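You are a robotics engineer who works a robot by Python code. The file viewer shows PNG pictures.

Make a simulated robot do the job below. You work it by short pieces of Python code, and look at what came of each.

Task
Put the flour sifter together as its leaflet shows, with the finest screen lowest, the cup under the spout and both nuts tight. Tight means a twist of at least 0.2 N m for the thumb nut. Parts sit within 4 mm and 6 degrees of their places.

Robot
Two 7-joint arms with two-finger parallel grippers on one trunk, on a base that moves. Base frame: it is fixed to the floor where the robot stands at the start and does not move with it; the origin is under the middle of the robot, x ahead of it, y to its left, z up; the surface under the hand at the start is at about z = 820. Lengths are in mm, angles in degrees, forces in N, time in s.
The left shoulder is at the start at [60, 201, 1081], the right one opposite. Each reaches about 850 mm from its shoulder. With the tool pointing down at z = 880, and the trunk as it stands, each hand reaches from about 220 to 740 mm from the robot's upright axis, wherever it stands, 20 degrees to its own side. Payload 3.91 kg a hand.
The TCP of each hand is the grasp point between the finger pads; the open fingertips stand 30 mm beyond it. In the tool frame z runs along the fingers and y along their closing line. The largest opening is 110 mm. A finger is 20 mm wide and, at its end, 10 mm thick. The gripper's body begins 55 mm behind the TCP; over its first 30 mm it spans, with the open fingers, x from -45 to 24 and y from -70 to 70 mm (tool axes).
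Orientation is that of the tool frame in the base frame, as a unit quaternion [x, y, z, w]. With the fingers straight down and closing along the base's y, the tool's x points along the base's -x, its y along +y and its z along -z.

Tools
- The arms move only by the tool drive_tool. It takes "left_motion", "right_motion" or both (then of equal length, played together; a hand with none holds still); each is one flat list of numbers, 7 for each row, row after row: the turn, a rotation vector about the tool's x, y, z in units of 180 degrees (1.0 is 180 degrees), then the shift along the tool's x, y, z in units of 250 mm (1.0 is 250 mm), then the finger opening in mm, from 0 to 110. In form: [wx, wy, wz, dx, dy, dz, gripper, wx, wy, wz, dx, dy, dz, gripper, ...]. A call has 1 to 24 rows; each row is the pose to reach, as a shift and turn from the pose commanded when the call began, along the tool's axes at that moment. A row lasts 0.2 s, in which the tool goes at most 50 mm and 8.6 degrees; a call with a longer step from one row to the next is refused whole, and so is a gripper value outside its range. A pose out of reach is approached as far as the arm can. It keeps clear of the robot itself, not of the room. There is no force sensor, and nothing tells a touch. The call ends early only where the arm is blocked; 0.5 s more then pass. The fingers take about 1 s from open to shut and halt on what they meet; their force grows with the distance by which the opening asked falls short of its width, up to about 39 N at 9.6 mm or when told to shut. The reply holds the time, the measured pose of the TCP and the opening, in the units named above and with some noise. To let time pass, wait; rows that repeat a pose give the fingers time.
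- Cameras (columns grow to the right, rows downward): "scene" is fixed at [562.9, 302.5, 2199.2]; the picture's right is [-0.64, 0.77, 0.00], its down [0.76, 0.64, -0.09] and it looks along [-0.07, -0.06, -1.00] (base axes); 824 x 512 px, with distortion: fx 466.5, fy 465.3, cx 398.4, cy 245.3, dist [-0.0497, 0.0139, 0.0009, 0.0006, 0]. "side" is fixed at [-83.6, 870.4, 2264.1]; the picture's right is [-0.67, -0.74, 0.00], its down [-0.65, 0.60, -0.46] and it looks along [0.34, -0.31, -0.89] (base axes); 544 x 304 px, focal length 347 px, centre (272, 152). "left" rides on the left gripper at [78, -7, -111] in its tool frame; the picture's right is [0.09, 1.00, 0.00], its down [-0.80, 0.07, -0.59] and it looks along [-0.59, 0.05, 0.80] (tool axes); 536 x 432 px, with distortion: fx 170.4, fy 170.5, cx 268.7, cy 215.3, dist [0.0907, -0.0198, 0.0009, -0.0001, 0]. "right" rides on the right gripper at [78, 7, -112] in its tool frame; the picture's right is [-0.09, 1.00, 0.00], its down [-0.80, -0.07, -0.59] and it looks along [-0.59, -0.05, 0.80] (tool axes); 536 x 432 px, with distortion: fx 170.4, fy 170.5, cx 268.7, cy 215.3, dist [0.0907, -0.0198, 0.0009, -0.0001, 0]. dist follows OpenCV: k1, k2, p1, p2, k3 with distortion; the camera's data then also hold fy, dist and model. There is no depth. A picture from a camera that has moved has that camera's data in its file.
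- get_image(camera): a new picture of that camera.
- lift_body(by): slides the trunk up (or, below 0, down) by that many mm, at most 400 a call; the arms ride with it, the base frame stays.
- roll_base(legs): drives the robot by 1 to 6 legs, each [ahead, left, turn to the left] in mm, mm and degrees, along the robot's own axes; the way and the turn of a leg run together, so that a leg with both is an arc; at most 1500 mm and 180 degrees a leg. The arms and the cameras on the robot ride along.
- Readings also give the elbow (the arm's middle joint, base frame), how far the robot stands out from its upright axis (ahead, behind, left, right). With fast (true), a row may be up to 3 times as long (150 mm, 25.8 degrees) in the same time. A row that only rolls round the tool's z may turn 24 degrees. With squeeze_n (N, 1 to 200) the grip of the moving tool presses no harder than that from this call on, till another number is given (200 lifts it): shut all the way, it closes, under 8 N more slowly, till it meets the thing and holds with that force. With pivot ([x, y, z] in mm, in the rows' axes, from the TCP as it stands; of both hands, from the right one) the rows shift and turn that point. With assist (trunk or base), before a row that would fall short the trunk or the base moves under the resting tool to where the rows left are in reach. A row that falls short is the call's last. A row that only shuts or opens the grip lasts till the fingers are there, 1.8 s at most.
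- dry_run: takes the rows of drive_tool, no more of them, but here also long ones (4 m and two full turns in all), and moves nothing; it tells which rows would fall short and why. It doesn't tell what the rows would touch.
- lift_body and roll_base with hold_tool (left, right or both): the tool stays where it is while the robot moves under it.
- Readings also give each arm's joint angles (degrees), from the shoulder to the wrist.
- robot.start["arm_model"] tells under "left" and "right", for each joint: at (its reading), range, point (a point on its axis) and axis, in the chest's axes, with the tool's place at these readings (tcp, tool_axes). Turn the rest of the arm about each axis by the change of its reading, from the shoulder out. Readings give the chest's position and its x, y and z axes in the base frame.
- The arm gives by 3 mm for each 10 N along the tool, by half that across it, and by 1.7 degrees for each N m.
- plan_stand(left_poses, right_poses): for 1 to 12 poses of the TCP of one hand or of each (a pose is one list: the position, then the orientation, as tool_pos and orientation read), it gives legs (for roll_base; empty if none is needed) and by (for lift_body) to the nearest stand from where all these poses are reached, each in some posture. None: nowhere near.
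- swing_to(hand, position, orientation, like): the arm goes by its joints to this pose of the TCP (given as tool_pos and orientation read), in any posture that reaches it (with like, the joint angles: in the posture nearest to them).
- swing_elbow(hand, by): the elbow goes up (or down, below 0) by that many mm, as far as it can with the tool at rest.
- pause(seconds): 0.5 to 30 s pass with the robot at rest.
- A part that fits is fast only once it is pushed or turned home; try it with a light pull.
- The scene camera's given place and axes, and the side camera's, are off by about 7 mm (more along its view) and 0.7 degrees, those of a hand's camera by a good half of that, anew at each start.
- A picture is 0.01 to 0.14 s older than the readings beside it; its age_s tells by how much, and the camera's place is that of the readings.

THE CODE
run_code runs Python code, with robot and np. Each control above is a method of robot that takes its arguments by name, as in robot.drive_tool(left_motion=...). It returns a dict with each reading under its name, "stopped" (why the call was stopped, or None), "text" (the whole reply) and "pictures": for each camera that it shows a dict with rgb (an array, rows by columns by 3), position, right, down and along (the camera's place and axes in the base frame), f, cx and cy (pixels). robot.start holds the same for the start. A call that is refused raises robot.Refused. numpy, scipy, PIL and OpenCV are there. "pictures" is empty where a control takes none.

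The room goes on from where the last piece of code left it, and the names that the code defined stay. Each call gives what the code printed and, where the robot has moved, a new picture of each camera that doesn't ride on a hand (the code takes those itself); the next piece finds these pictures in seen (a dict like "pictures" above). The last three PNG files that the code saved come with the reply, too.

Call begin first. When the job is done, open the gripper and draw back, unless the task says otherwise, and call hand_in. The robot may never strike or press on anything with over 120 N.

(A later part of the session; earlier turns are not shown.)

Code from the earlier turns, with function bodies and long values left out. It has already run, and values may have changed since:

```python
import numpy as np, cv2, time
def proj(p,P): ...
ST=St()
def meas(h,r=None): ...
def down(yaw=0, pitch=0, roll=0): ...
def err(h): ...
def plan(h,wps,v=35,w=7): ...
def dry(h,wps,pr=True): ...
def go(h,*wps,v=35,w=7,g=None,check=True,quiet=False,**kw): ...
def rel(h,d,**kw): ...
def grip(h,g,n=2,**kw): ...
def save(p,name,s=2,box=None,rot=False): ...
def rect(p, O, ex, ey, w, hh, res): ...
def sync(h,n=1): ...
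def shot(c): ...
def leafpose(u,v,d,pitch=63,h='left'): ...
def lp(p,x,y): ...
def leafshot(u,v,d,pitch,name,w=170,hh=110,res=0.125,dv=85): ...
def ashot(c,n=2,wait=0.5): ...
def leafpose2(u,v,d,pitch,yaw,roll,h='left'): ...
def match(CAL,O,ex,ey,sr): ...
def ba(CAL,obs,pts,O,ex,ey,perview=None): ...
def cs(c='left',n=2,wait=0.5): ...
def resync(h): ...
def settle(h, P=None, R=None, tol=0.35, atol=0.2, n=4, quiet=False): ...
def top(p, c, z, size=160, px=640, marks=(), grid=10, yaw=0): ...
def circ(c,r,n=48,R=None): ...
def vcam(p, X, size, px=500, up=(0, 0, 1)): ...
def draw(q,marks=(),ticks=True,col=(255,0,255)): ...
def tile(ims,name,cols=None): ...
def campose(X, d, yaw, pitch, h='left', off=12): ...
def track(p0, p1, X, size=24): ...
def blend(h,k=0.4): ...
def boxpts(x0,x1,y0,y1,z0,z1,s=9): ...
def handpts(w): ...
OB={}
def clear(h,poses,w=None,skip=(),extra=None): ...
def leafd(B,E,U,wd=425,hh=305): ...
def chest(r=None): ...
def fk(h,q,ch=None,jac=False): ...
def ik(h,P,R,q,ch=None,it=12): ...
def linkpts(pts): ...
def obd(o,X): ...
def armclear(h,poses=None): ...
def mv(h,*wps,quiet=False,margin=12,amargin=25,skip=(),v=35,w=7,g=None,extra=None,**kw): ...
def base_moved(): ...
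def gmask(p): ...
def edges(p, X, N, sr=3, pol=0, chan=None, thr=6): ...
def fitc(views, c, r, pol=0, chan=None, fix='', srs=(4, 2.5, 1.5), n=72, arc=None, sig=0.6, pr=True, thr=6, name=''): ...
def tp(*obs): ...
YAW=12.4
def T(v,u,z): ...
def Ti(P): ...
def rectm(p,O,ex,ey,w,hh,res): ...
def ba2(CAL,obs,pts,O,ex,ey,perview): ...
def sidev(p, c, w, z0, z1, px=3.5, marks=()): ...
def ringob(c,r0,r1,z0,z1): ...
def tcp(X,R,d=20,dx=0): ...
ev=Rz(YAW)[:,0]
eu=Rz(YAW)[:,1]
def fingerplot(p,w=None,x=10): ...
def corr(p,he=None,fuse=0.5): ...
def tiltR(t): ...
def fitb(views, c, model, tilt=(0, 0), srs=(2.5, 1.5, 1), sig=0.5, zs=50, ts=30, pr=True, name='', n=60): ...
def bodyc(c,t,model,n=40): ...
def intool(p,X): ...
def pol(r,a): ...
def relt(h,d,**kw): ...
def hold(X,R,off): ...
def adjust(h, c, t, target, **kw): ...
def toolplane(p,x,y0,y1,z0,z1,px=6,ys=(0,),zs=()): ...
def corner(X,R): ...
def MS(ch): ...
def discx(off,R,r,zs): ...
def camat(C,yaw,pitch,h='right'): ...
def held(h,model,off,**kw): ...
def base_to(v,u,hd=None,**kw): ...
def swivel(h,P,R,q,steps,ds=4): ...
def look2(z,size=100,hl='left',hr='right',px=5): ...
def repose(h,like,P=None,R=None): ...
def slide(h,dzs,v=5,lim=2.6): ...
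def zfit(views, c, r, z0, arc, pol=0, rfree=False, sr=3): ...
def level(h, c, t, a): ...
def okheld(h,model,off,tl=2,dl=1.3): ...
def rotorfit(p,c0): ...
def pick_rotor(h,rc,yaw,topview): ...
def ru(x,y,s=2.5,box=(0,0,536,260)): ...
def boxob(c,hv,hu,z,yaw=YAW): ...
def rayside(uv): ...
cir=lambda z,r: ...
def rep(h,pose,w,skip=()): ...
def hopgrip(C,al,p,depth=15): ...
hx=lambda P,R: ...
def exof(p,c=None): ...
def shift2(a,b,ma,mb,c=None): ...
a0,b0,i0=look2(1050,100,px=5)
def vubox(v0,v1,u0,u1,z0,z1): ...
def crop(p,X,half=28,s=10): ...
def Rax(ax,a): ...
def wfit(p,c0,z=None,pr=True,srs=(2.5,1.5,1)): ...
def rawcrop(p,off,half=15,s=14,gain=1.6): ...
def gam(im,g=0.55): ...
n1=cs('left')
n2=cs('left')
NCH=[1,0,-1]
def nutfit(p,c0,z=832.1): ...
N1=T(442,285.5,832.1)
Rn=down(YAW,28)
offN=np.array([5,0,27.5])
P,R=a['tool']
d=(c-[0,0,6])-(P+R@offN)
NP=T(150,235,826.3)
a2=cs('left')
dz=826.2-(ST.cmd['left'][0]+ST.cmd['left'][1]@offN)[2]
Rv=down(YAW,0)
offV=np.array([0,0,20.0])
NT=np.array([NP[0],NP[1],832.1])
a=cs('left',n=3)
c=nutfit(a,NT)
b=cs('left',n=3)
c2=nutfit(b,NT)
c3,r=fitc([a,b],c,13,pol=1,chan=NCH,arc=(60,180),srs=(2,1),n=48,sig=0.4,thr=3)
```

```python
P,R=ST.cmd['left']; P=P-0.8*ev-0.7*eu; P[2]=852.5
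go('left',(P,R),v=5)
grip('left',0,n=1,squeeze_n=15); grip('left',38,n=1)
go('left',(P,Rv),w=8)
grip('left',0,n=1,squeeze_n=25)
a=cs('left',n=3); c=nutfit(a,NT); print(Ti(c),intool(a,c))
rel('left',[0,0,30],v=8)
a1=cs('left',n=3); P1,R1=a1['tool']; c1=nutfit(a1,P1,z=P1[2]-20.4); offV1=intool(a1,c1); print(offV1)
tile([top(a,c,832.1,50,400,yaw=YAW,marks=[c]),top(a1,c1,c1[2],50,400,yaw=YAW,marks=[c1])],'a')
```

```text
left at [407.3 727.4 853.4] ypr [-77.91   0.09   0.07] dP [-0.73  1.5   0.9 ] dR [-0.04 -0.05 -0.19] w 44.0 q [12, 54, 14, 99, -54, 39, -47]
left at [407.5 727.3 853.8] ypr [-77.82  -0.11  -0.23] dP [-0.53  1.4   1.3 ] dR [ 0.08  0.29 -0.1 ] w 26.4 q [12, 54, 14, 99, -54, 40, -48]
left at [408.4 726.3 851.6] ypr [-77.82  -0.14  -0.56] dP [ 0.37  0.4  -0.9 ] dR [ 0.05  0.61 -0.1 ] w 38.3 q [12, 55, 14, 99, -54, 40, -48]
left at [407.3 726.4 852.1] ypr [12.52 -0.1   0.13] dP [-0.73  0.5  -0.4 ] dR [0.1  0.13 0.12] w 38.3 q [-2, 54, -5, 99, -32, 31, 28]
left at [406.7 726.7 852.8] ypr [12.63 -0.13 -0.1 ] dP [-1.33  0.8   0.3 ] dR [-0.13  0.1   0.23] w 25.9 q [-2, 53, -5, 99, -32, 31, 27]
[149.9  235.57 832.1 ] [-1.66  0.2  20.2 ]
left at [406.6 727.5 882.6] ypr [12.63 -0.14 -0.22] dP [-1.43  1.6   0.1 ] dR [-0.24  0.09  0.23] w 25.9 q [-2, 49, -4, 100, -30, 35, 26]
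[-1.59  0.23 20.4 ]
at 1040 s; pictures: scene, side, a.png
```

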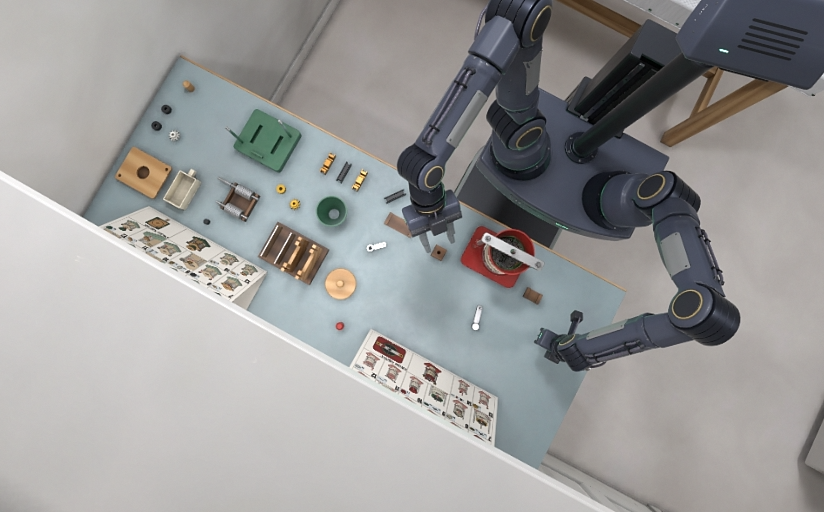

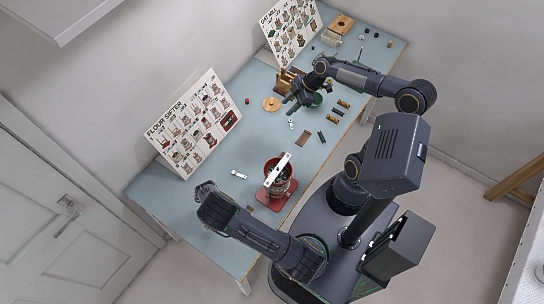

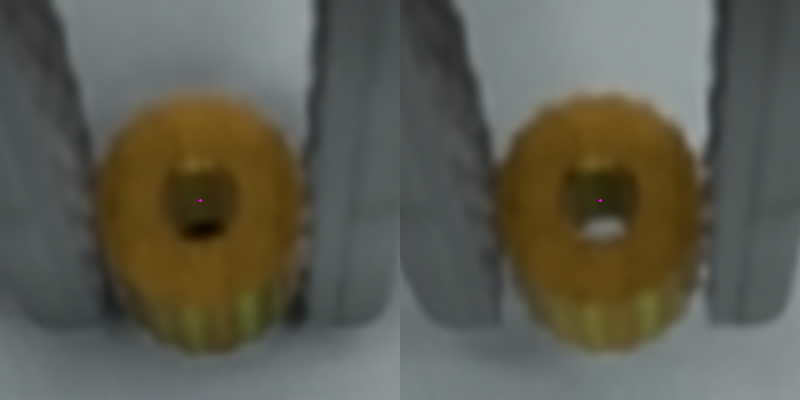

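```python
mv('left',(T(140,235,1170),Rv),v=35,margin=8)
base_to(-465,-90)
print(OB.keys())
for yw in (YAW,YAW+140,YAW-170):
    print(yw,end=' '); rep('left',(T(0,70,1090),down(yw,0)),38,('postL','bar'))
for C,yw in ((T(-230,-60,1068),YAW+30),(T(-170,-150,1068),YAW+52),(T(120,-170,1068),YAW+116)):
    print(end=' '); rep('right',camat(C,yw,62,'right'),110)
```

```text
left at [ 397.9  725.6 1169.1] ypr [12.29 -0.22  0.14] dP [-0.97  0.82 -0.9 ] dR [ 0.09  0.24 -0.11] w 25.9 q [-10, 21, 4, 87, -21, 78, 20]
legs [[-134.8, -142.0, 0.0]] None
base v,u [-464.76  -90.41] hd 11.5
left P [ 298.9  557.9 1169.8] ypr [12.06 -0.11  0.01] w 25.9 q [-10.2, 20.6, 3.6, 87.0, -21.2, 78.2, 19.6]
right P [ 324.8  129.7 1200.4] ypr [62.32 34.89 -0.15] w 45.6 q [32.4, -5.6, 23.1, 108.8, 15.7, 57.0, -69.9]
elbows [-283.25  198.66 1437.5 ] [-435.6  -393.23 1457.2 ]
dict_keys(['table', 'postL', 'postR', 'stand', 'shaft', 'wood', 'gfun', 'leaf', 'wall', 'cup', 'washers', 'funnel', 'rod', 'crank2', 'lid', 'wallR', 'gp1', 'gp2', 'peg', 'gbase', 'rollers', 'drawer', 'gear', 'nut2', 'leaf2', 'knob', 'wood2', 'lidknob', 'wood3', 'bar'])
12.4 [(22.0, 'funnel'), (30.9, 'rod'), (98.6, 'postR')] [(174, 'rod'), (175, 'postL'), (194, 'bar')] [-10.  25.   3.  97. -23.  64.  25.]
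152.4 [(22.0, 'funnel'), (33.9, 'rod'), (100.3, 'postR')] [(174, 'rod'), (175, 'postL'), (194, 'bar')] [-25.  26. -18.  96. -14.  62. 157.]
-157.6 [(22.0, 'funnel'), (30.0, 'rod'), (97.3, 'postR')] [(174, 'rod'), (175, 'postL'), (194, 'bar')] [   8.   28.   28.   97.  -34.   69. -137.]
 [(27.2, 'funnel'), (47.1, 'bar'), (52.5, 'postR')] [(209, 'funnel'), (229, 'postR'), (231, 'bar')] [ 75. -54. 122. 134.  -1. -27.  37.]
 [(7.3, 'postR'), (15.8, 'bar'), (25.7, 'funnel')] [(193, 'bar'), (193, 'postR'), (201, 'funnel')] [-51.  28. -25. 136. -34. -35.  11.]
 [(2.0, 'postR'), (15.4, 'bar'), (23.4, 'funnel')] [(170, 'postR'), (171, 'bar'), (187, 'funnel')] [   2.   63.   28.   61.   17.   77. -103.]
at 1046 s; pictures: scene, side
```

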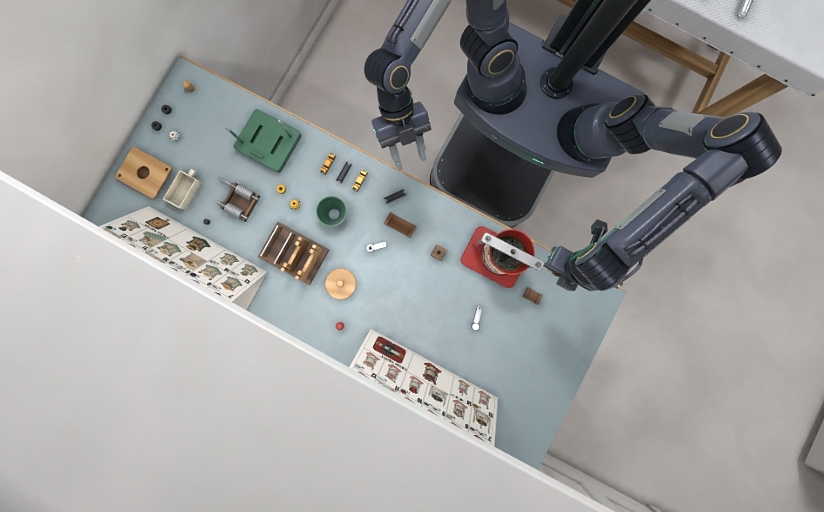

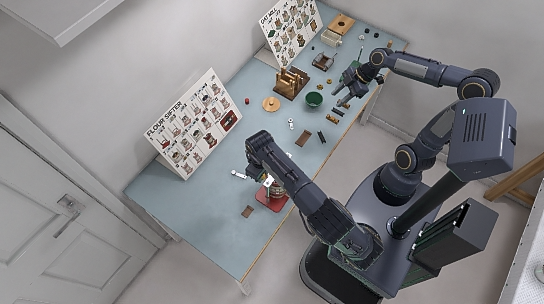

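```python
base_to(-465,-190)
PRt=T(-0.8,-70.8,1065)
mv('left',(T(-1,-71,1150),down(YAW,0)),margin=8)
mv('left',(T(-1,-71,1108),down(YAW,0)),margin=8)
mv('right',(T(-40,-330,1130),down(YAW+80,45)),g=110)
mv('right',camat(T(-40,-305,1072),YAW+82,62,'right'))
a=cs('left',n=3); b=cs('right',wait=0,n=3)
tile([top(a,PRt,1068,60,480,yaw=YAW),sidev(b,PRt,60,1045,1105,8)],'a'); print(Ti(ST.r['left_elbow']))
```

```text
legs [[1.3, -99.6, 0.0]] None
base v,u [-462.46 -189.41] hd 11.8
left P [ 320.6  459.2 1167.9] ypr [12.06 -0.11  0.01] w 25.9 q [-10.2, 20.6, 3.6, 87.0, -21.2, 78.2, 19.6]
right P [ 346.5   31.5 1200.4] ypr [62.32 34.89 -0.15] w 45.6 q [32.4, -5.6, 23.1, 108.8, 15.7, 57.0, -69.9]
elbows [-283.93   94.98 1437.2 ] [-441.21 -494.18 1458.3 ]
left at [ 325.9  394.3 1153.7] ypr [12.52 -0.22  0.14] dP [-0.97 -1.34  3.7 ] dR [0.09 0.24 0.12] w 25.9 q [-16, 24, 5, 89, -22, 76, 30]
left at [ 326.9  395.9 1106.5] ypr [12.17  0.34 -0.04] dP [ 0.03  0.26 -1.5 ] dR [ 0.04 -0.34 -0.23] w 25.9 q [-15, 27, 4, 94, -23, 67, 30]
right at [ 345.8  132.6 1127.6] ypr [92.04 45.11  0.38] dP [ 1.4  -1.71 -2.4 ] dR [ 0.1   0.28 -0.09] w 109.7 q [27, 15, 27, 109, 22, 53, -96]
right at [ 335.4  293.1 1088. ] ypr [94.34 61.92  0.33] dP [-0.21 -1.27 -0.29] dR [-0.09  0.15  0.23] w 109.7 q [20, 40, 39, 110, 36, 27, -107]
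[-254.77   78.13 1432.1 ]
at 1056 s; pictures: scene, side, a.png
```

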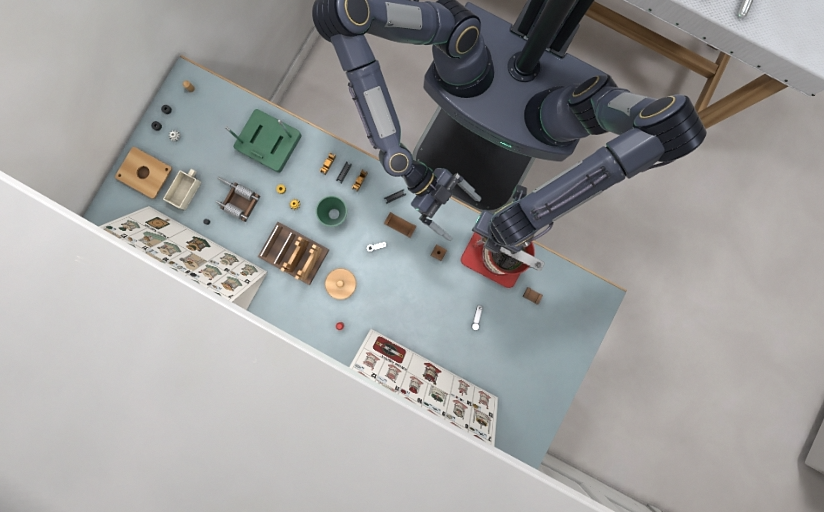

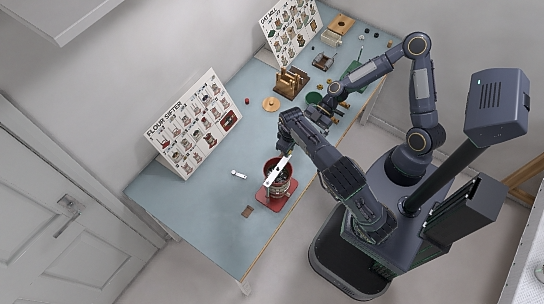

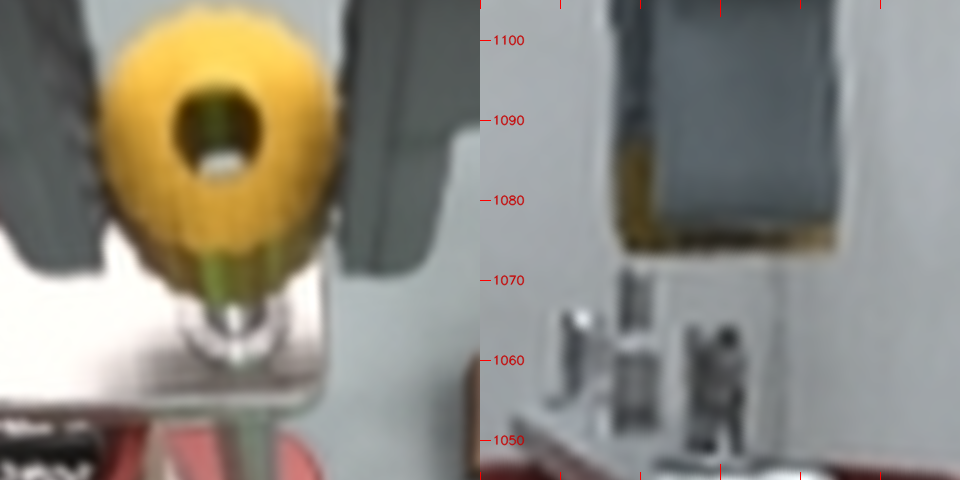

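```python
offV1=np.array([-1.5,0.2,21.0])
def nutpose(h,off): P,R=ST.cmd[h]; return P+R@off
X=nutpose('left',offV1)-1.3*ev
go('left',*[hold(X+[0,0,-3*k/4],down(YAW+32*k,0),offV1) for k in range(1,5)],w=8)
print(ST.r["left joints allow a turn about the tool's z of"] if "left joints allow a turn about the tool's z of" in ST.r else None)
a=cs('left',n=3); b=cs('right',wait=0,n=3)
tile([sidev(a,PRt,60,1035,1095,8),sidev(b,PRt,60,1035,1095,8)],'a'); print(Ti(a['position']))
```

```text
left at [ 328.7  395.1 1103.4] ypr [140.48  -0.04   0.11] dP [ 0.33 -0.08 -1.  ] dR [-0.11  0.04  0.08] w 25.9 q [-34, 29, -23, 94, -10, 64, 147]
[350.0, -80.0]
[  57.1  -129.44 1216.01]
at 1061 s; pictures: scene, side, a.png
```

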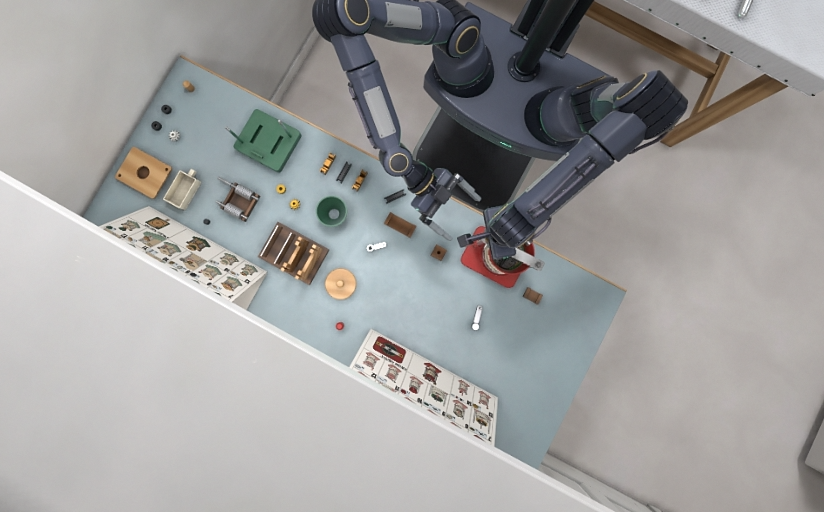

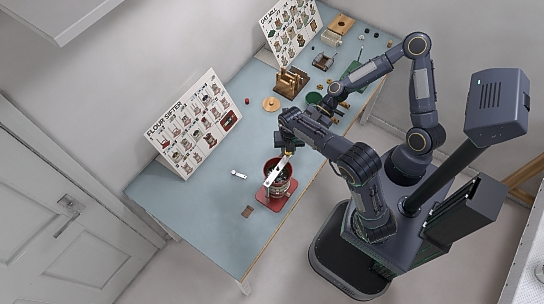

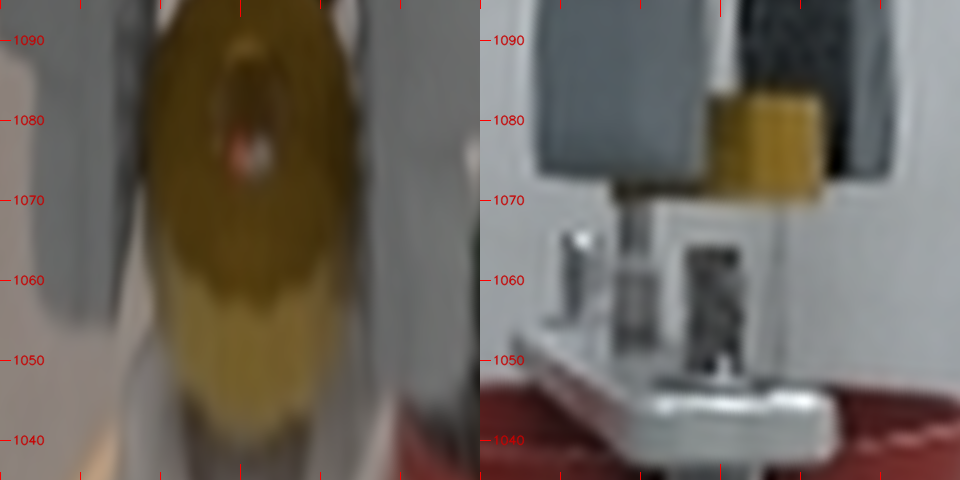

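```python
ims=[]
def obs(h='right',c=None,z0=1040,z1=1090,w=50,px=7):
    return sidev(cs(h,n=2),PRt if c is None else c,w,z0,z1,px)
rel('left',-0.35*ev+[0,0,-5],v=2); ims.append(obs())
for k in range(3):
    rel('left',[0,0,-1.5],v=1); ims.append(obs())
tile(ims,'a')
```

```text
left at [ 327.9  395.6 1098.3] ypr [140.23  -0.04   0.11] dP [-0.13  0.49 -1.1 ] dR [-0.11  0.04 -0.17] w 25.9 q [-34, 29, -23, 95, -10, 63, 147]
left at [ 328.8  395.  1096.1] ypr [140.23  -0.04   0.11] dP [ 0.77 -0.11 -1.8 ] dR [-0.11  0.04 -0.17] w 25.9 q [-34, 29, -23, 95, -10, 63, 147]
left at [ 328.6  394.4 1094.5] ypr [140.23   0.07   0.15] dP [ 0.57 -0.71 -1.9 ] dR [-0.07  0.15 -0.17] w 25.9 q [-34, 29, -23, 95, -10, 63, 147]
left at [ 329.2  395.1 1094.7] ypr [140.23   0.07   0.15] dP [ 1.17 -0.01 -0.2 ] dR [-0.07  0.15 -0.17] w 25.9 q [-34, 30, -23, 95, -10, 63, 147]
at 1066 s; pictures: scene, side, a.png
```

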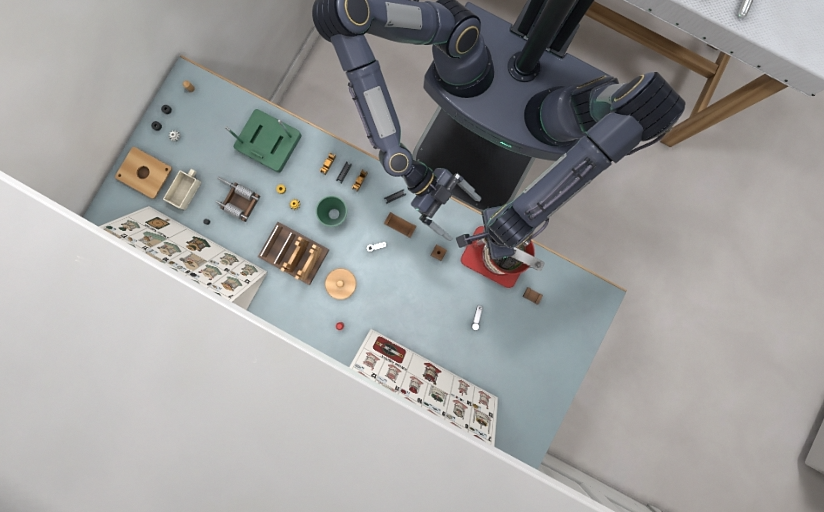

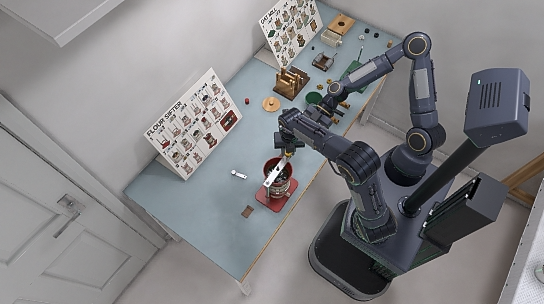

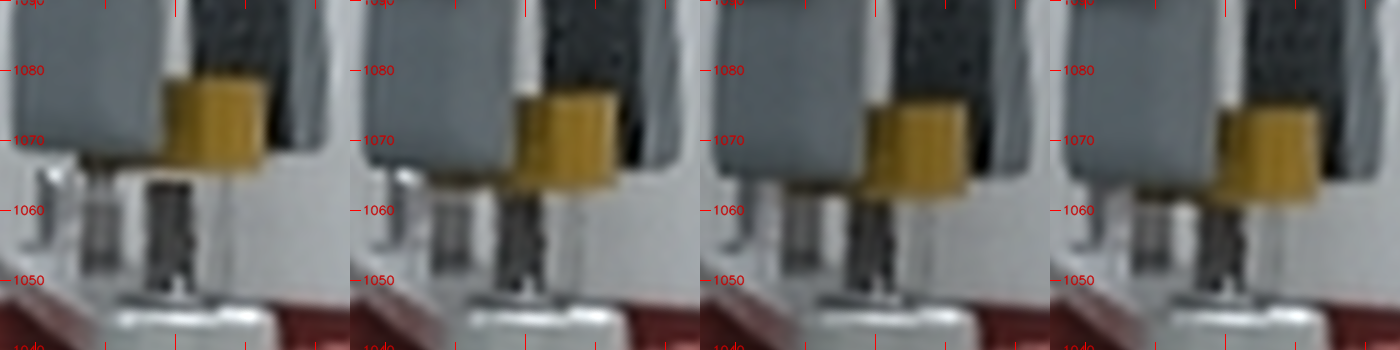

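```python
def nutz(p,c=None,px=8):
    c=PRt if c is None else c
    d=np.array([c[0],c[1],0])-np.array(p['position'])*[1,1,0]; d/=np.linalg.norm(d); ex=np.array([d[1],-d[0],0])
    O=np.array([c[0],c[1],1095.])-ex*20; im=rect(p,O,ex,np.array([0,0,-1.]),40-1e-6,55-1e-6,1/px).astype(float)
    y=(im[...,0]+im[...,1])/2-im[...,2]; y=np.where(im[...,0]>1.55*im[...,1],0,y)
    best=np.clip(y,0,None).sum(0); best=np.convolve(best,np.ones(24),'same'); j=best.argmax()
    pr=y[:,max(j-10,0):j+10].mean(1); lo=np.percentile(pr,20); hi=np.percentile(pr,90); k=np.where(pr>(lo+hi)/2)[0]
    return round(1095-k.min()/px,2),round(1095-(k.max()+1)/px,2)
def turn(h,X,y0,y1,z0,z1,off,w=7,g=None):
    n=max(1,int(np.ceil(abs(y1-y0)/w)))
    wp=[hold([X[0],X[1],z0+(z1-z0)*k/n],down(y0+(y1-y0)*k/n,0),off) for k in range(1,n+1)]
    return go(h,*wp,w=8.4,g=g)
print(nutz(cs('right')))
rel('left',[0,0,-1],v=1); print(nutz(cs('right')))
X=nutpose('left',offV1); yw=YAW+128; ims=[]
for k in range(3):
    turn('left',X,yw,yw-60,X[2],X[2]-0.2,offV1); yw-=60; X[2]-=0.2
    b=cs('right'); print(yw,X[2],nutz(b)); ims.append(sidev(b,PRt,50,1040,1090,7))
tile(ims,'a')
```

```text
(np.float64(1074.62), np.float64(1061.0))
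left at [ 329.6  395.  1092.1] ypr [140.23  -0.04   0.11] dP [ 1.57 -0.11 -1.8 ] dR [-0.11  0.04 -0.17] w 25.9 q [-34, 30, -23, 95, -10, 62, 147]
(np.float64(1072.88), np.float64(1059.0))
left at [ 327.1  394.5 1092. ] ypr [80.35  0.18 -0.15] dP [ 0.41  0.1  -1.7 ] dR [ 0.15 -0.18 -0.06] w 25.9 q [-26, 28, -10, 96, -16, 63, 93]
80.4 1072.703589582287 (np.float64(1071.75), np.float64(1058.25))
left at [ 325.9  395.3 1091.3] ypr [20.28 -0.27 -0.19] dP [ 0.49  0.1  -2.2 ] dR [-0.27  0.19 -0.12] w 25.9 q [-15, 28, 3, 96, -22, 65, 38]
20.400000000000006 1072.5035895822868 (np.float64(1071.75), np.float64(1058.38))
left at [ 325.7  397.1 1091.9] ypr [-39.77  -0.25  -0.33] dP [ 0.24  0.39 -1.4 ] dR [-0.1   0.4  -0.17] w 25.9 q [-7, 28, 14, 96, -28, 67, -18]
-39.599999999999994 1072.3035895822868 (np.float64(1072.0), np.float64(1058.38))
at 1075 s; pictures: scene, side, a.png
```

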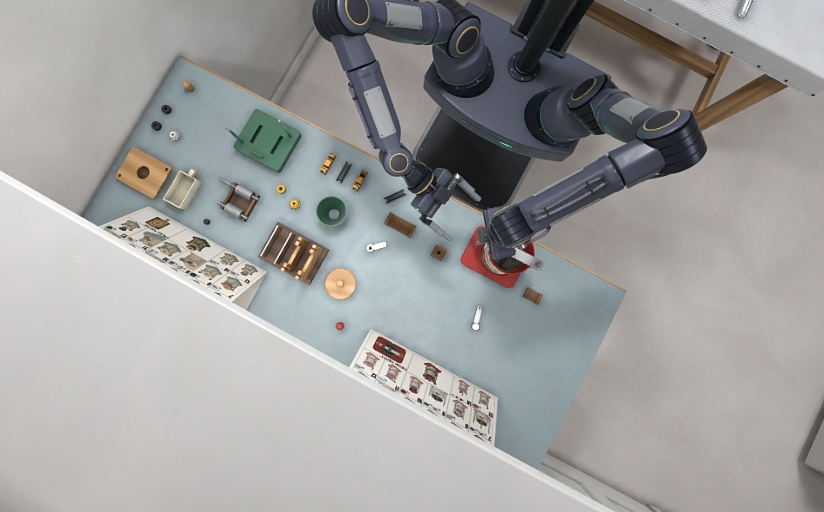

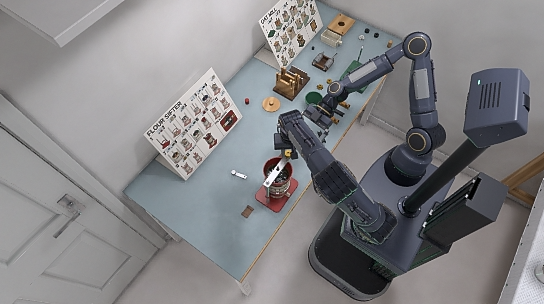

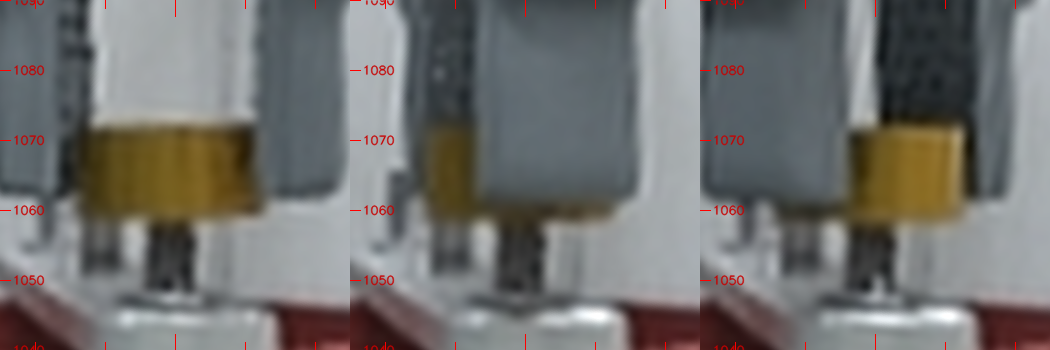

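```python
for k in range(5):
    rel('left',[0,0,-1.5],v=1,quiet=True); X=nutpose('left',offV1); b=cs('right'); zt=nutz(b); print(round(X[2],1),zt,round(zt[0]-X[2],2),meas('left')[0][2]-ST.cmd['left'][0][2])
    if zt[0]-X[2]>1.0: break
tile([sidev(b,PRt,50,1040,1090,9)],'a')
```

```text
1070.8 (np.float64(1070.88), np.float64(1057.25)) 0.08 -0.7035895822868952
1069.3 (np.float64(1069.0), np.float64(1055.12)) -0.3 -0.9035895822867133
1067.8 (np.float64(1068.0), np.float64(1054.25)) 0.2 -0.3035895822868042
1066.3 (np.float64(1065.38), np.float64(1051.75)) -0.92 -0.3035895822868042
1064.8 (np.float64(1065.38), np.float64(1051.75)) 0.58 1.1964104177131958
at 1081 s; pictures: scene, side, a.png
```

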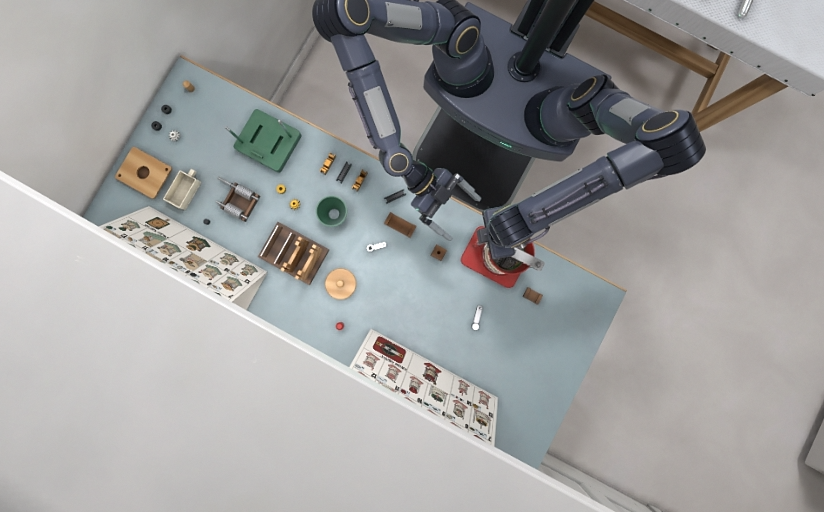

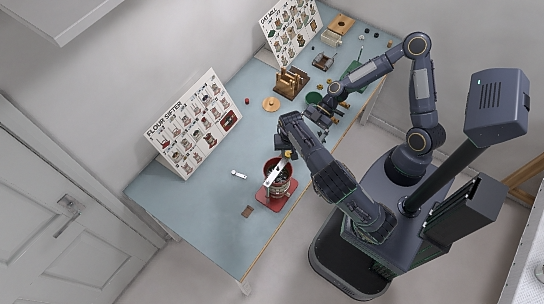

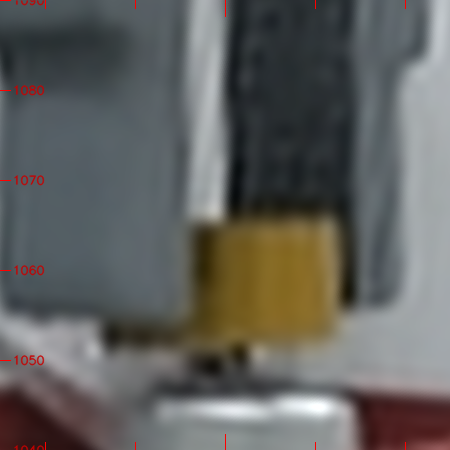

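```python
rel('left',[0,0,-0.8],v=1,quiet=True); X=nutpose('left',offV1); print(X[2],nutz(cs('right')))
ims=[]
for k in range(3):
    turn('left',X,yw,yw-48,X[2],X[2]-0.3,offV1); yw-=48; X[2]-=0.3
    b=cs('right'); print(yw,X[2],nutz(b)); ims.append(sidev(b,PRt,50,1035,1085,7))
tile(ims,'a')
```

```text
1064.0035895822868 (np.float64(1065.38), np.float64(1051.75))
left at [ 326.7  397.9 1084.7] ypr [-87.41   0.16  -0.17] dP [ 0.22  0.5  -0.  ] dR [-0.17  0.16  0.19] w 25.9 q [0, 30, 23, 96, -32, 68, -62]
-87.6 1063.703589582287 (np.float64(1065.0), np.float64(1051.25))
left at [ 327.6  398.6 1085.8] ypr [-135.23    0.04    0.11] dP [-0.07  1.5   1.4 ] dR [-0.11 -0.04  0.37] w 25.9 q [7, 32, 33, 96, -38, 70, -106]
-135.6 1063.403589582287 (np.float64(1065.12), np.float64(1050.75))
left at [ 329.3  395.8 1085.8] ypr [176.45   0.23  -0.11] dP [ 1.05 -0.22  1.7 ] dR [0.12 0.23 0.05] w 25.9 q [13, 35, 42, 96, -43, 73, -151]
-183.6 1063.103589582287 (np.float64(1064.5), np.float64(1050.62))
at 1088 s; pictures: scene, side, a.png
```

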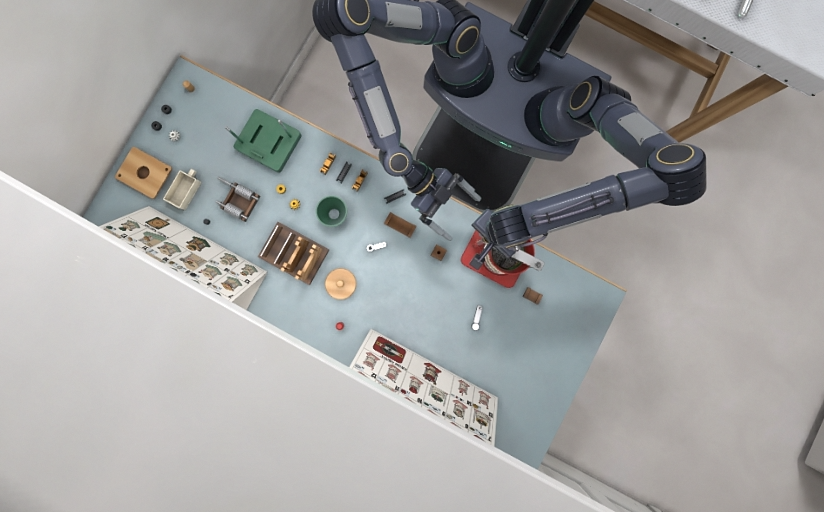

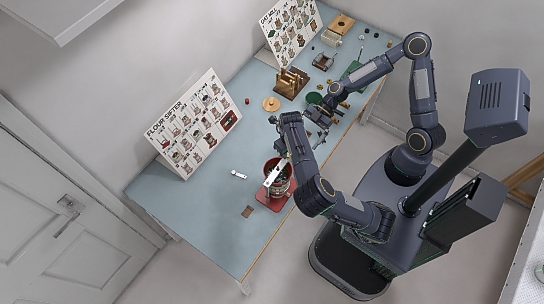

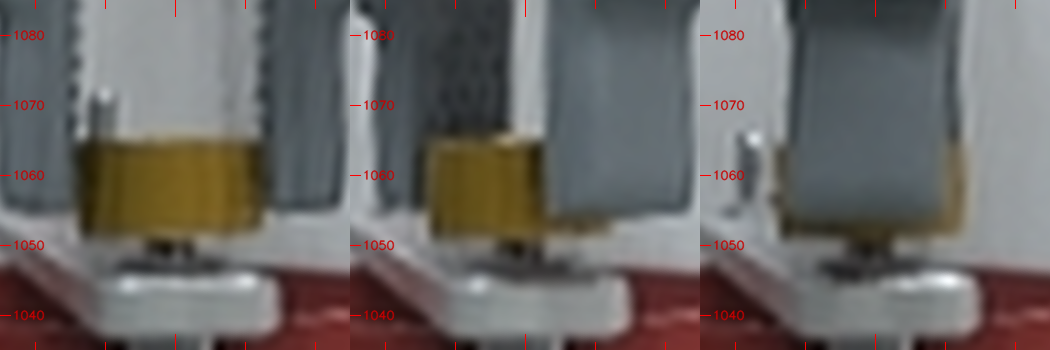

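```python
grip('left',40,n=1)
zt=nutz(cs('right')); print('free',zt)
off0=np.array([0,0,21.0]); XN=X.copy(); XN[2]=1064.3
turn('left',XN,yw,YAW+128,XN[2],XN[2],off0,w=8); yw=YAW+128
a=cs('left',n=3); c=nutfit(a,XN,z=1064.8); print('nut in tool',intool(a,c))
b0=cs('right'); print(nutz(b0))
grip('left',0,n=1,squeeze_n=12)
ims=[sidev(b0,PRt,50,1035,1085,7)]
for k in range(3):
    turn('left',XN,yw,yw-106,XN[2],XN[2]-0.45,off0,w=8); yw-=106; XN[2]-=0.45
    b=cs('right'); print(yw,XN[2],nutz(b)); ims.append(sidev(b,PRt,50,1035,1085,7))
tile(ims,'a')
```

```text
left at [ 329.4  397.1 1083.2] ypr [176.45   0.23  -0.11] dP [ 1.15  1.08 -0.9 ] dR [0.12 0.23 0.05] w 40.2 q [13, 35, 42, 96, -43, 73, -151]
free (np.float64(1064.75), np.float64(1051.25))
DRY left hand would fall short: row 14, 15, 16, 17, 18, 19, 20, 21, 22, 23 (row 14: joint 6, 7 at its end (1 is at the shoulder); short by 3.0 mm and 127.0 degrees; another posture of the arm reaches the last pose; with assist the robot looks for a place from which the rows are in reach)
Traceback (most recent call last):
  File "code203", line 4, in <module>
    turn('left',XN,yw,YAW+128,XN[2],XN[2],off0,w=8); yw=YAW+128
    ~~~~^^^^^^^^^^^^^^^^^^^^^^^^^^^^^^^^^^^^^^^^^^^
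  File "code200", line 12, in turn
    return go(h,*wp,w=8.4,g=g)
RuntimeError: dry run failed
at 1090 s; pictures: scene, side
```

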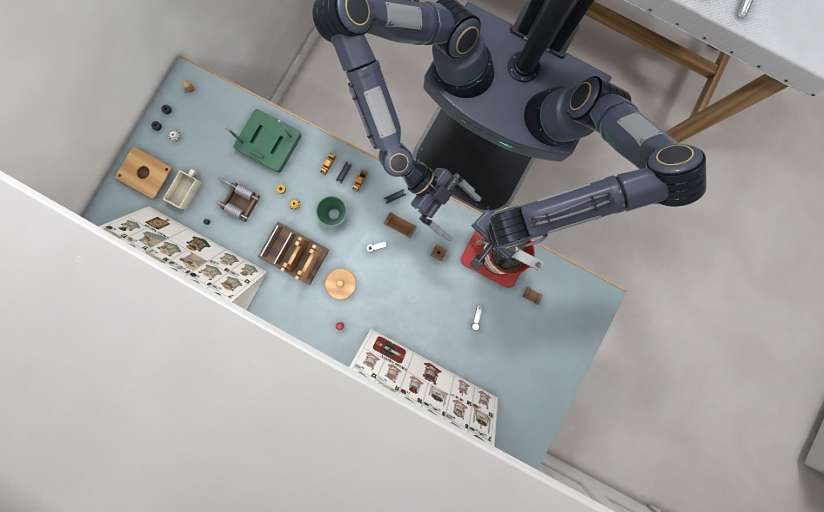

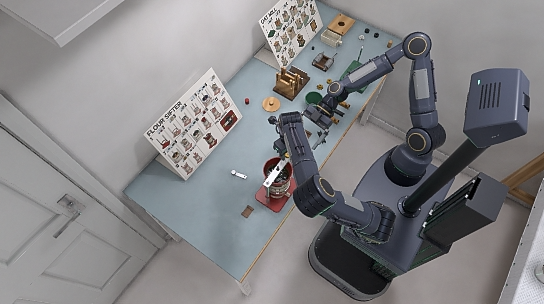

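```python
def turn(h,X,y0,y1,z0,z1,off,w=8,g=None,quiet=True):
    m=max(1,int(np.ceil(abs(y1-y0)/110)))
    for j in range(m):
        ya,yb=y0+(y1-y0)*j/m,y0+(y1-y0)*(j+1)/m; za,zb=z0+(z1-z0)*j/m,z0+(z1-z0)*(j+1)/m
        n=max(1,int(np.ceil(abs(yb-ya)/w)))
        wp=[hold([X[0],X[1],za+(zb-za)*k/n],down(ya+(yb-ya)*k/n,0),off) for k in range(1,n+1)]
        go(h,*wp,w=8.4,g=g,quiet=(quiet and j<m-1))
turn('left',XN,yw,YAW+128,XN[2],XN[2],off0,w=8); yw=YAW+128
a=cs('left',n=3); c=nutfit(a,XN,z=1064.5); print('nut in tool',intool(a,c))
b0=cs('right'); print(nutz(b0))
grip('left',0,n=1,squeeze_n=12)
ims=[sidev(b0,PRt,50,1035,1085,7)]
for k in range(3):
    turn('left',XN,yw,yw-106,XN[2],XN[2]-0.45,off0,w=8); yw-=106; XN[2]-=0.45
    b=cs('right'); print(yw,XN[2],nutz(b)); ims.append(sidev(b,PRt,50,1035,1085,7))
tile(ims,'a')
```

```text
left at [ 327.8  394.9 1084.1] ypr [140.38  -0.08   0.22] dP [ 1.06 -1.01 -1.2 ] dR [-0.22  0.08 -0.02] w 40.2 q [-33, 30, -22, 96, -10, 61, 147]
nut in tool [-1.1   0.14 19.3 ]
(np.float64(1064.62), np.float64(1051.25))
left at [ 327.2  395.8 1084.2] ypr [140.12  -0.29   0.14] dP [ 0.46 -0.11 -1.1 ] dR [-0.29 -0.14 -0.28] w 26.2 q [-33, 30, -22, 96, -10, 60, 147]
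left at [ 327.1  397.2 1083.5] ypr [34.55 -0.33  0.1 ] dP [ 0.36  1.29 -1.35] dR [-0.1   0.33  0.15] w 25.5 q [-17, 28, 0, 96, -21, 63, 51]
34.400000000000006 1063.85 (np.float64(1064.62), np.float64(1050.88))
left at [ 326.8  396.7 1083.3] ypr [-71.77   0.2   -0.28] dP [ 0.06  0.79 -1.1 ] dR [-0.28  0.2  -0.17] w 25.5 q [-2, 30, 21, 96, -32, 67, -47]
-71.6 1063.3999999999999 (np.float64(1063.88), np.float64(1050.25))
left at [ 326.6  397.  1083. ] ypr [-177.82    0.23    0.11] dP [-0.14  1.09 -0.95] dR [-0.12  0.23 -0.22] w 25.5 q [12, 34, 41, 96, -42, 72, -146]
-177.6 1062.9499999999998 (np.float64(1064.0), np.float64(1049.62))
at 1113 s; pictures: scene, side, a.png
```

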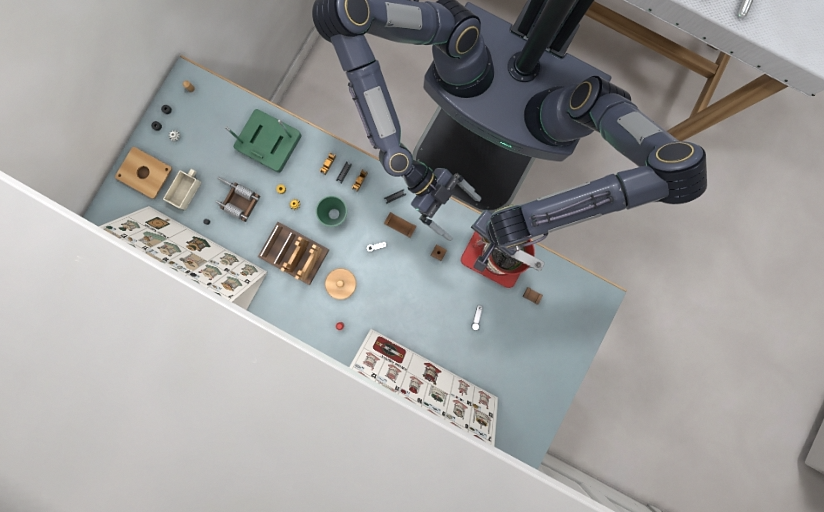

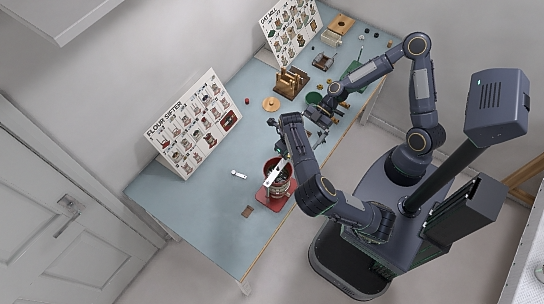

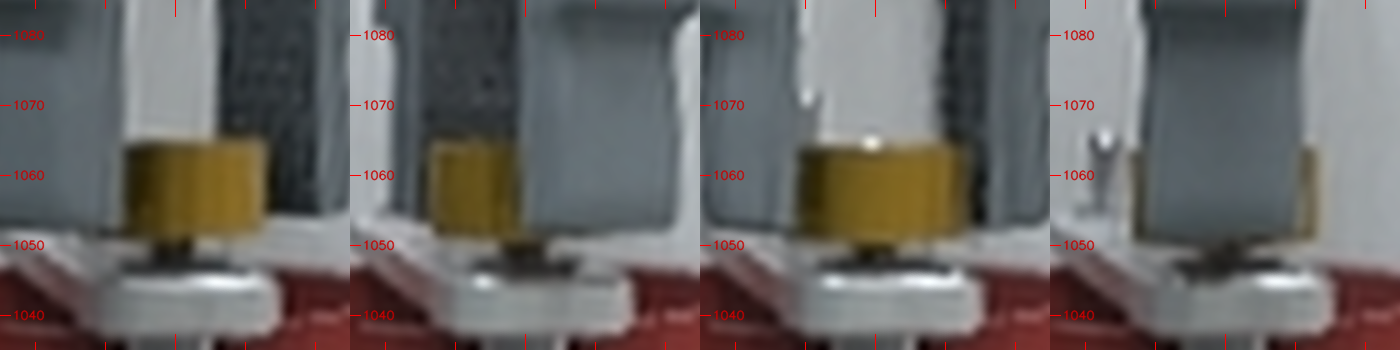

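```python
def patchshift(ref,p,X,half=14):
    u=proj(ref,np.atleast_2d(X))[0]; x,y=int(u[0]),int(u[1])
    f=lambda q:q['rgb'].astype(np.float32)@np.array([1,-.5,-.5],np.float32)
    A=f(ref)[y-half:y+half,x-half:x+half]; B=f(p)[y-half-5:y+half+5,x-half-5:x+half+5]
    A=cv2.resize(A,None,fx=5,fy=5,interpolation=cv2.INTER_CUBIC); B=cv2.resize(B,None,fx=5,fy=5,interpolation=cv2.INTER_CUBIC)
    m=cv2.matchTemplate(B,A,cv2.TM_CCOEFF_NORMED); j=np.unravel_index(m.argmax(),m.shape); return ((j[1]-25)/5,(j[0]-25)/5)
ref=cs('right',n=3); CORN=[T(-62,-92,830),T(62,-92,830)]
def stroke(h,o,F,nseg=3,seg=106,c=None,y0=None):
    global yw
    y0=YAW+128 if y0 is None else y0
    grip(h,40,n=1,quiet=True) if False else grip(h,40,n=1)
    zt=nutz(cs(o),c); print('free',zt)
    turn(h,XN,yw,y0,XN[2],XN[2],off0); yw=y0
    grip(h,0,n=1,squeeze_n=F); ims=[]
    for k in range(nseg):
        dz=1.25*seg/360; turn(h,XN,yw,yw-seg,XN[2],XN[2]-dz,off0); yw-=seg; XN[2]-=dz
        b=cs(o); sh=[patchshift(ref,b,X) for X in CORN]; print('   ',round(yw),round(XN[2],2),nutz(b,c),sh); ims.append(sidev(b,PRt if c is None else c,50,1035,1085,6))
        if np.abs(sh).max()>0.7: print('STAND MOVED'); break
    return ims
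XN[2]=1063.9
i1=stroke('left','right',12); i2=stroke('left','right',12)
tile(i1+i2,'a',3)
im=ref['rgb'].copy()
for X in CORN: u=proj(ref,np.atleast_2d(X))[0]; cv2.rectangle(im,(int(u[0])-14,int(u[1])-14),(int(u[0])+14,int(u[1])+14),(255,255,0),1)
tile([im],'b')
```

```text
left at [ 326.9  397.  1082.9] ypr [-177.71    0.11   -0.12] dP [ 0.16  1.09 -1.05] dR [ 0.11  0.12 -0.11] w 39.6 q [12, 34, 40, 96, -42, 72, -146]
free (np.float64(1063.75), np.float64(1040.0))
left at [ 326.8  397.1 1084.8] ypr [140.74  -0.22   0.29] dP [ 0.06  1.19 -0.1 ] dR [-0.36  0.01  0.34] w 39.6 q [-34, 30, -23, 96, -9, 61, 147]
left at [ 325.7  396.2 1085.5] ypr [140.27  -0.04   0.11] dP [-1.04  0.29  0.6 ] dR [-0.11  0.04 -0.13] w 26.3 q [-34, 30, -23, 96, -9, 61, 147]
left at [ 327.3  396.9 1084.5] ypr [34.19  0.14  0.08] dP [ 0.56  0.99 -0.03] dR [ 0.14 -0.08 -0.21] w 26.3 q [-17, 28, 1, 96, -22, 63, 51]
    34 1063.53 (np.float64(1063.25), np.float64(1049.5)) [(np.float64(-0.2), np.float64(0.8)), (np.float64(1.8), np.float64(-1.4))]
STAND MOVED
left at [ 326.3  396.2 1083.7] ypr [34.33 -0.08  0.14] dP [-0.44  0.29 -0.83] dR [ 0.08  0.14 -0.07] w 40.2 q [-16, 28, 1, 96, -22, 63, 51]
free (np.float64(1063.0), np.float64(1049.25))
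left at [ 327.7  396.2 1083. ] ypr [140.59  -0.19   0.18] dP [ 0.96  0.29 -1.53] dR [-0.25 -0.03  0.19] w 40.2 q [-34, 30, -23, 96, -9, 61, 147]
left at [ 326.7  397.5 1083.6] ypr [140.48  -0.04   0.11] dP [-0.04  1.59 -0.93] dR [-0.11  0.04  0.08] w 25.8 q [-34, 30, -23, 96, -9, 61, 147]
left at [ 326.8  397.2 1083.5] ypr [34.08  0.11 -0.03] dP [ 0.06  1.29 -0.66] dR [ 0.03 -0.11 -0.32] w 26.1 q [-16, 28, 1, 96, -22, 63, 51]
    34 1063.16 (np.float64(1062.88), np.float64(1049.25)) [(np.float64(-2.4), np.float64(1.2)), (np.float64(0.6), np.float64(-1.0))]
STAND MOVED
at 1140 s; pictures: scene, side, a.png, b.png
```

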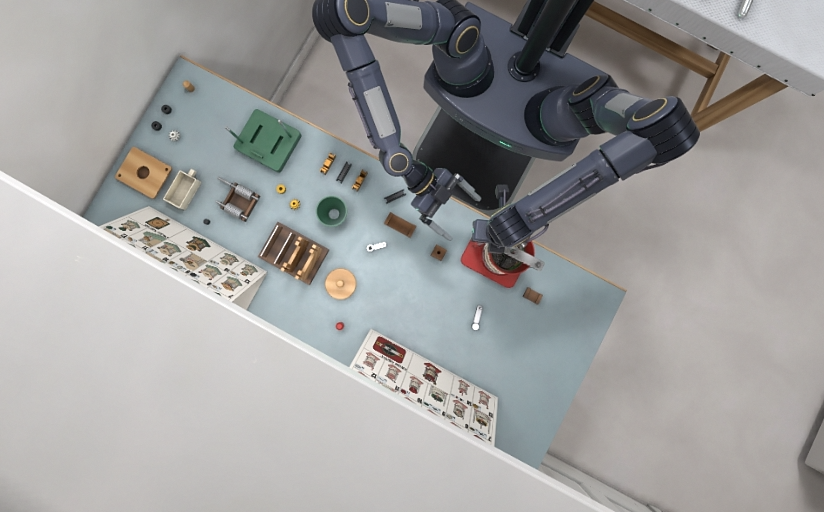

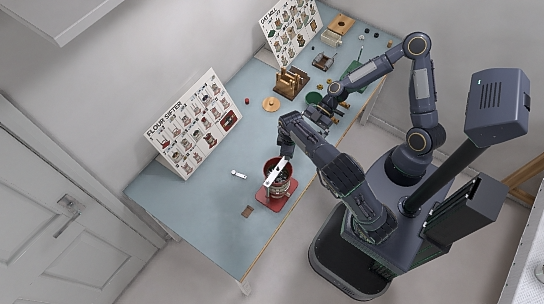

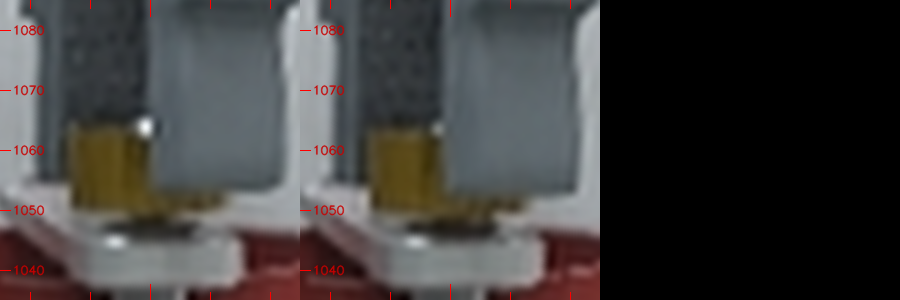

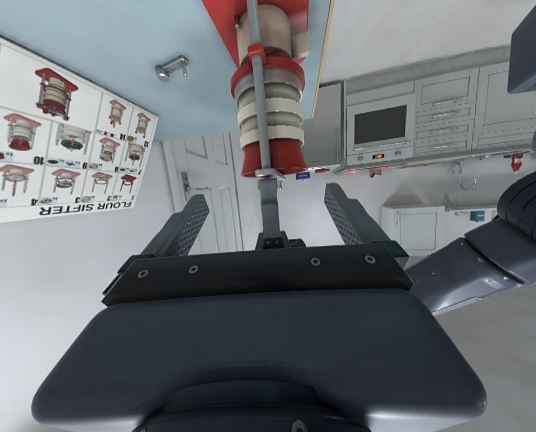

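```python
CORN=[T(0,-70,905),T(58,80,830)]
b=cs('right',n=3); print([patchshift(ref,b,X) for X in CORN],[proj(ref,np.atleast_2d(X))[0] for X in CORN])
im=b['rgb'].copy()
for X in CORN: u=proj(ref,np.atleast_2d(X))[0]; cv2.rectangle(im,(int(u[0])-14,int(u[1])-14),(int(u[0])+14,int(u[1])+14),(255,255,0),1)
tile([cv2.resize(x[:200,180:360],None,fx=3,fy=3,interpolation=cv2.INTER_CUBIC) for x in (ref['rgb'],im)],'a')
```

```text
[(np.float64(0.0), np.float64(0.0)), (np.float64(0.0), np.float64(0.0))] [array([255.38,  52.48]), array([243.15,  73.19])]
at 1140 s; pictures: scene, side, a.png
```

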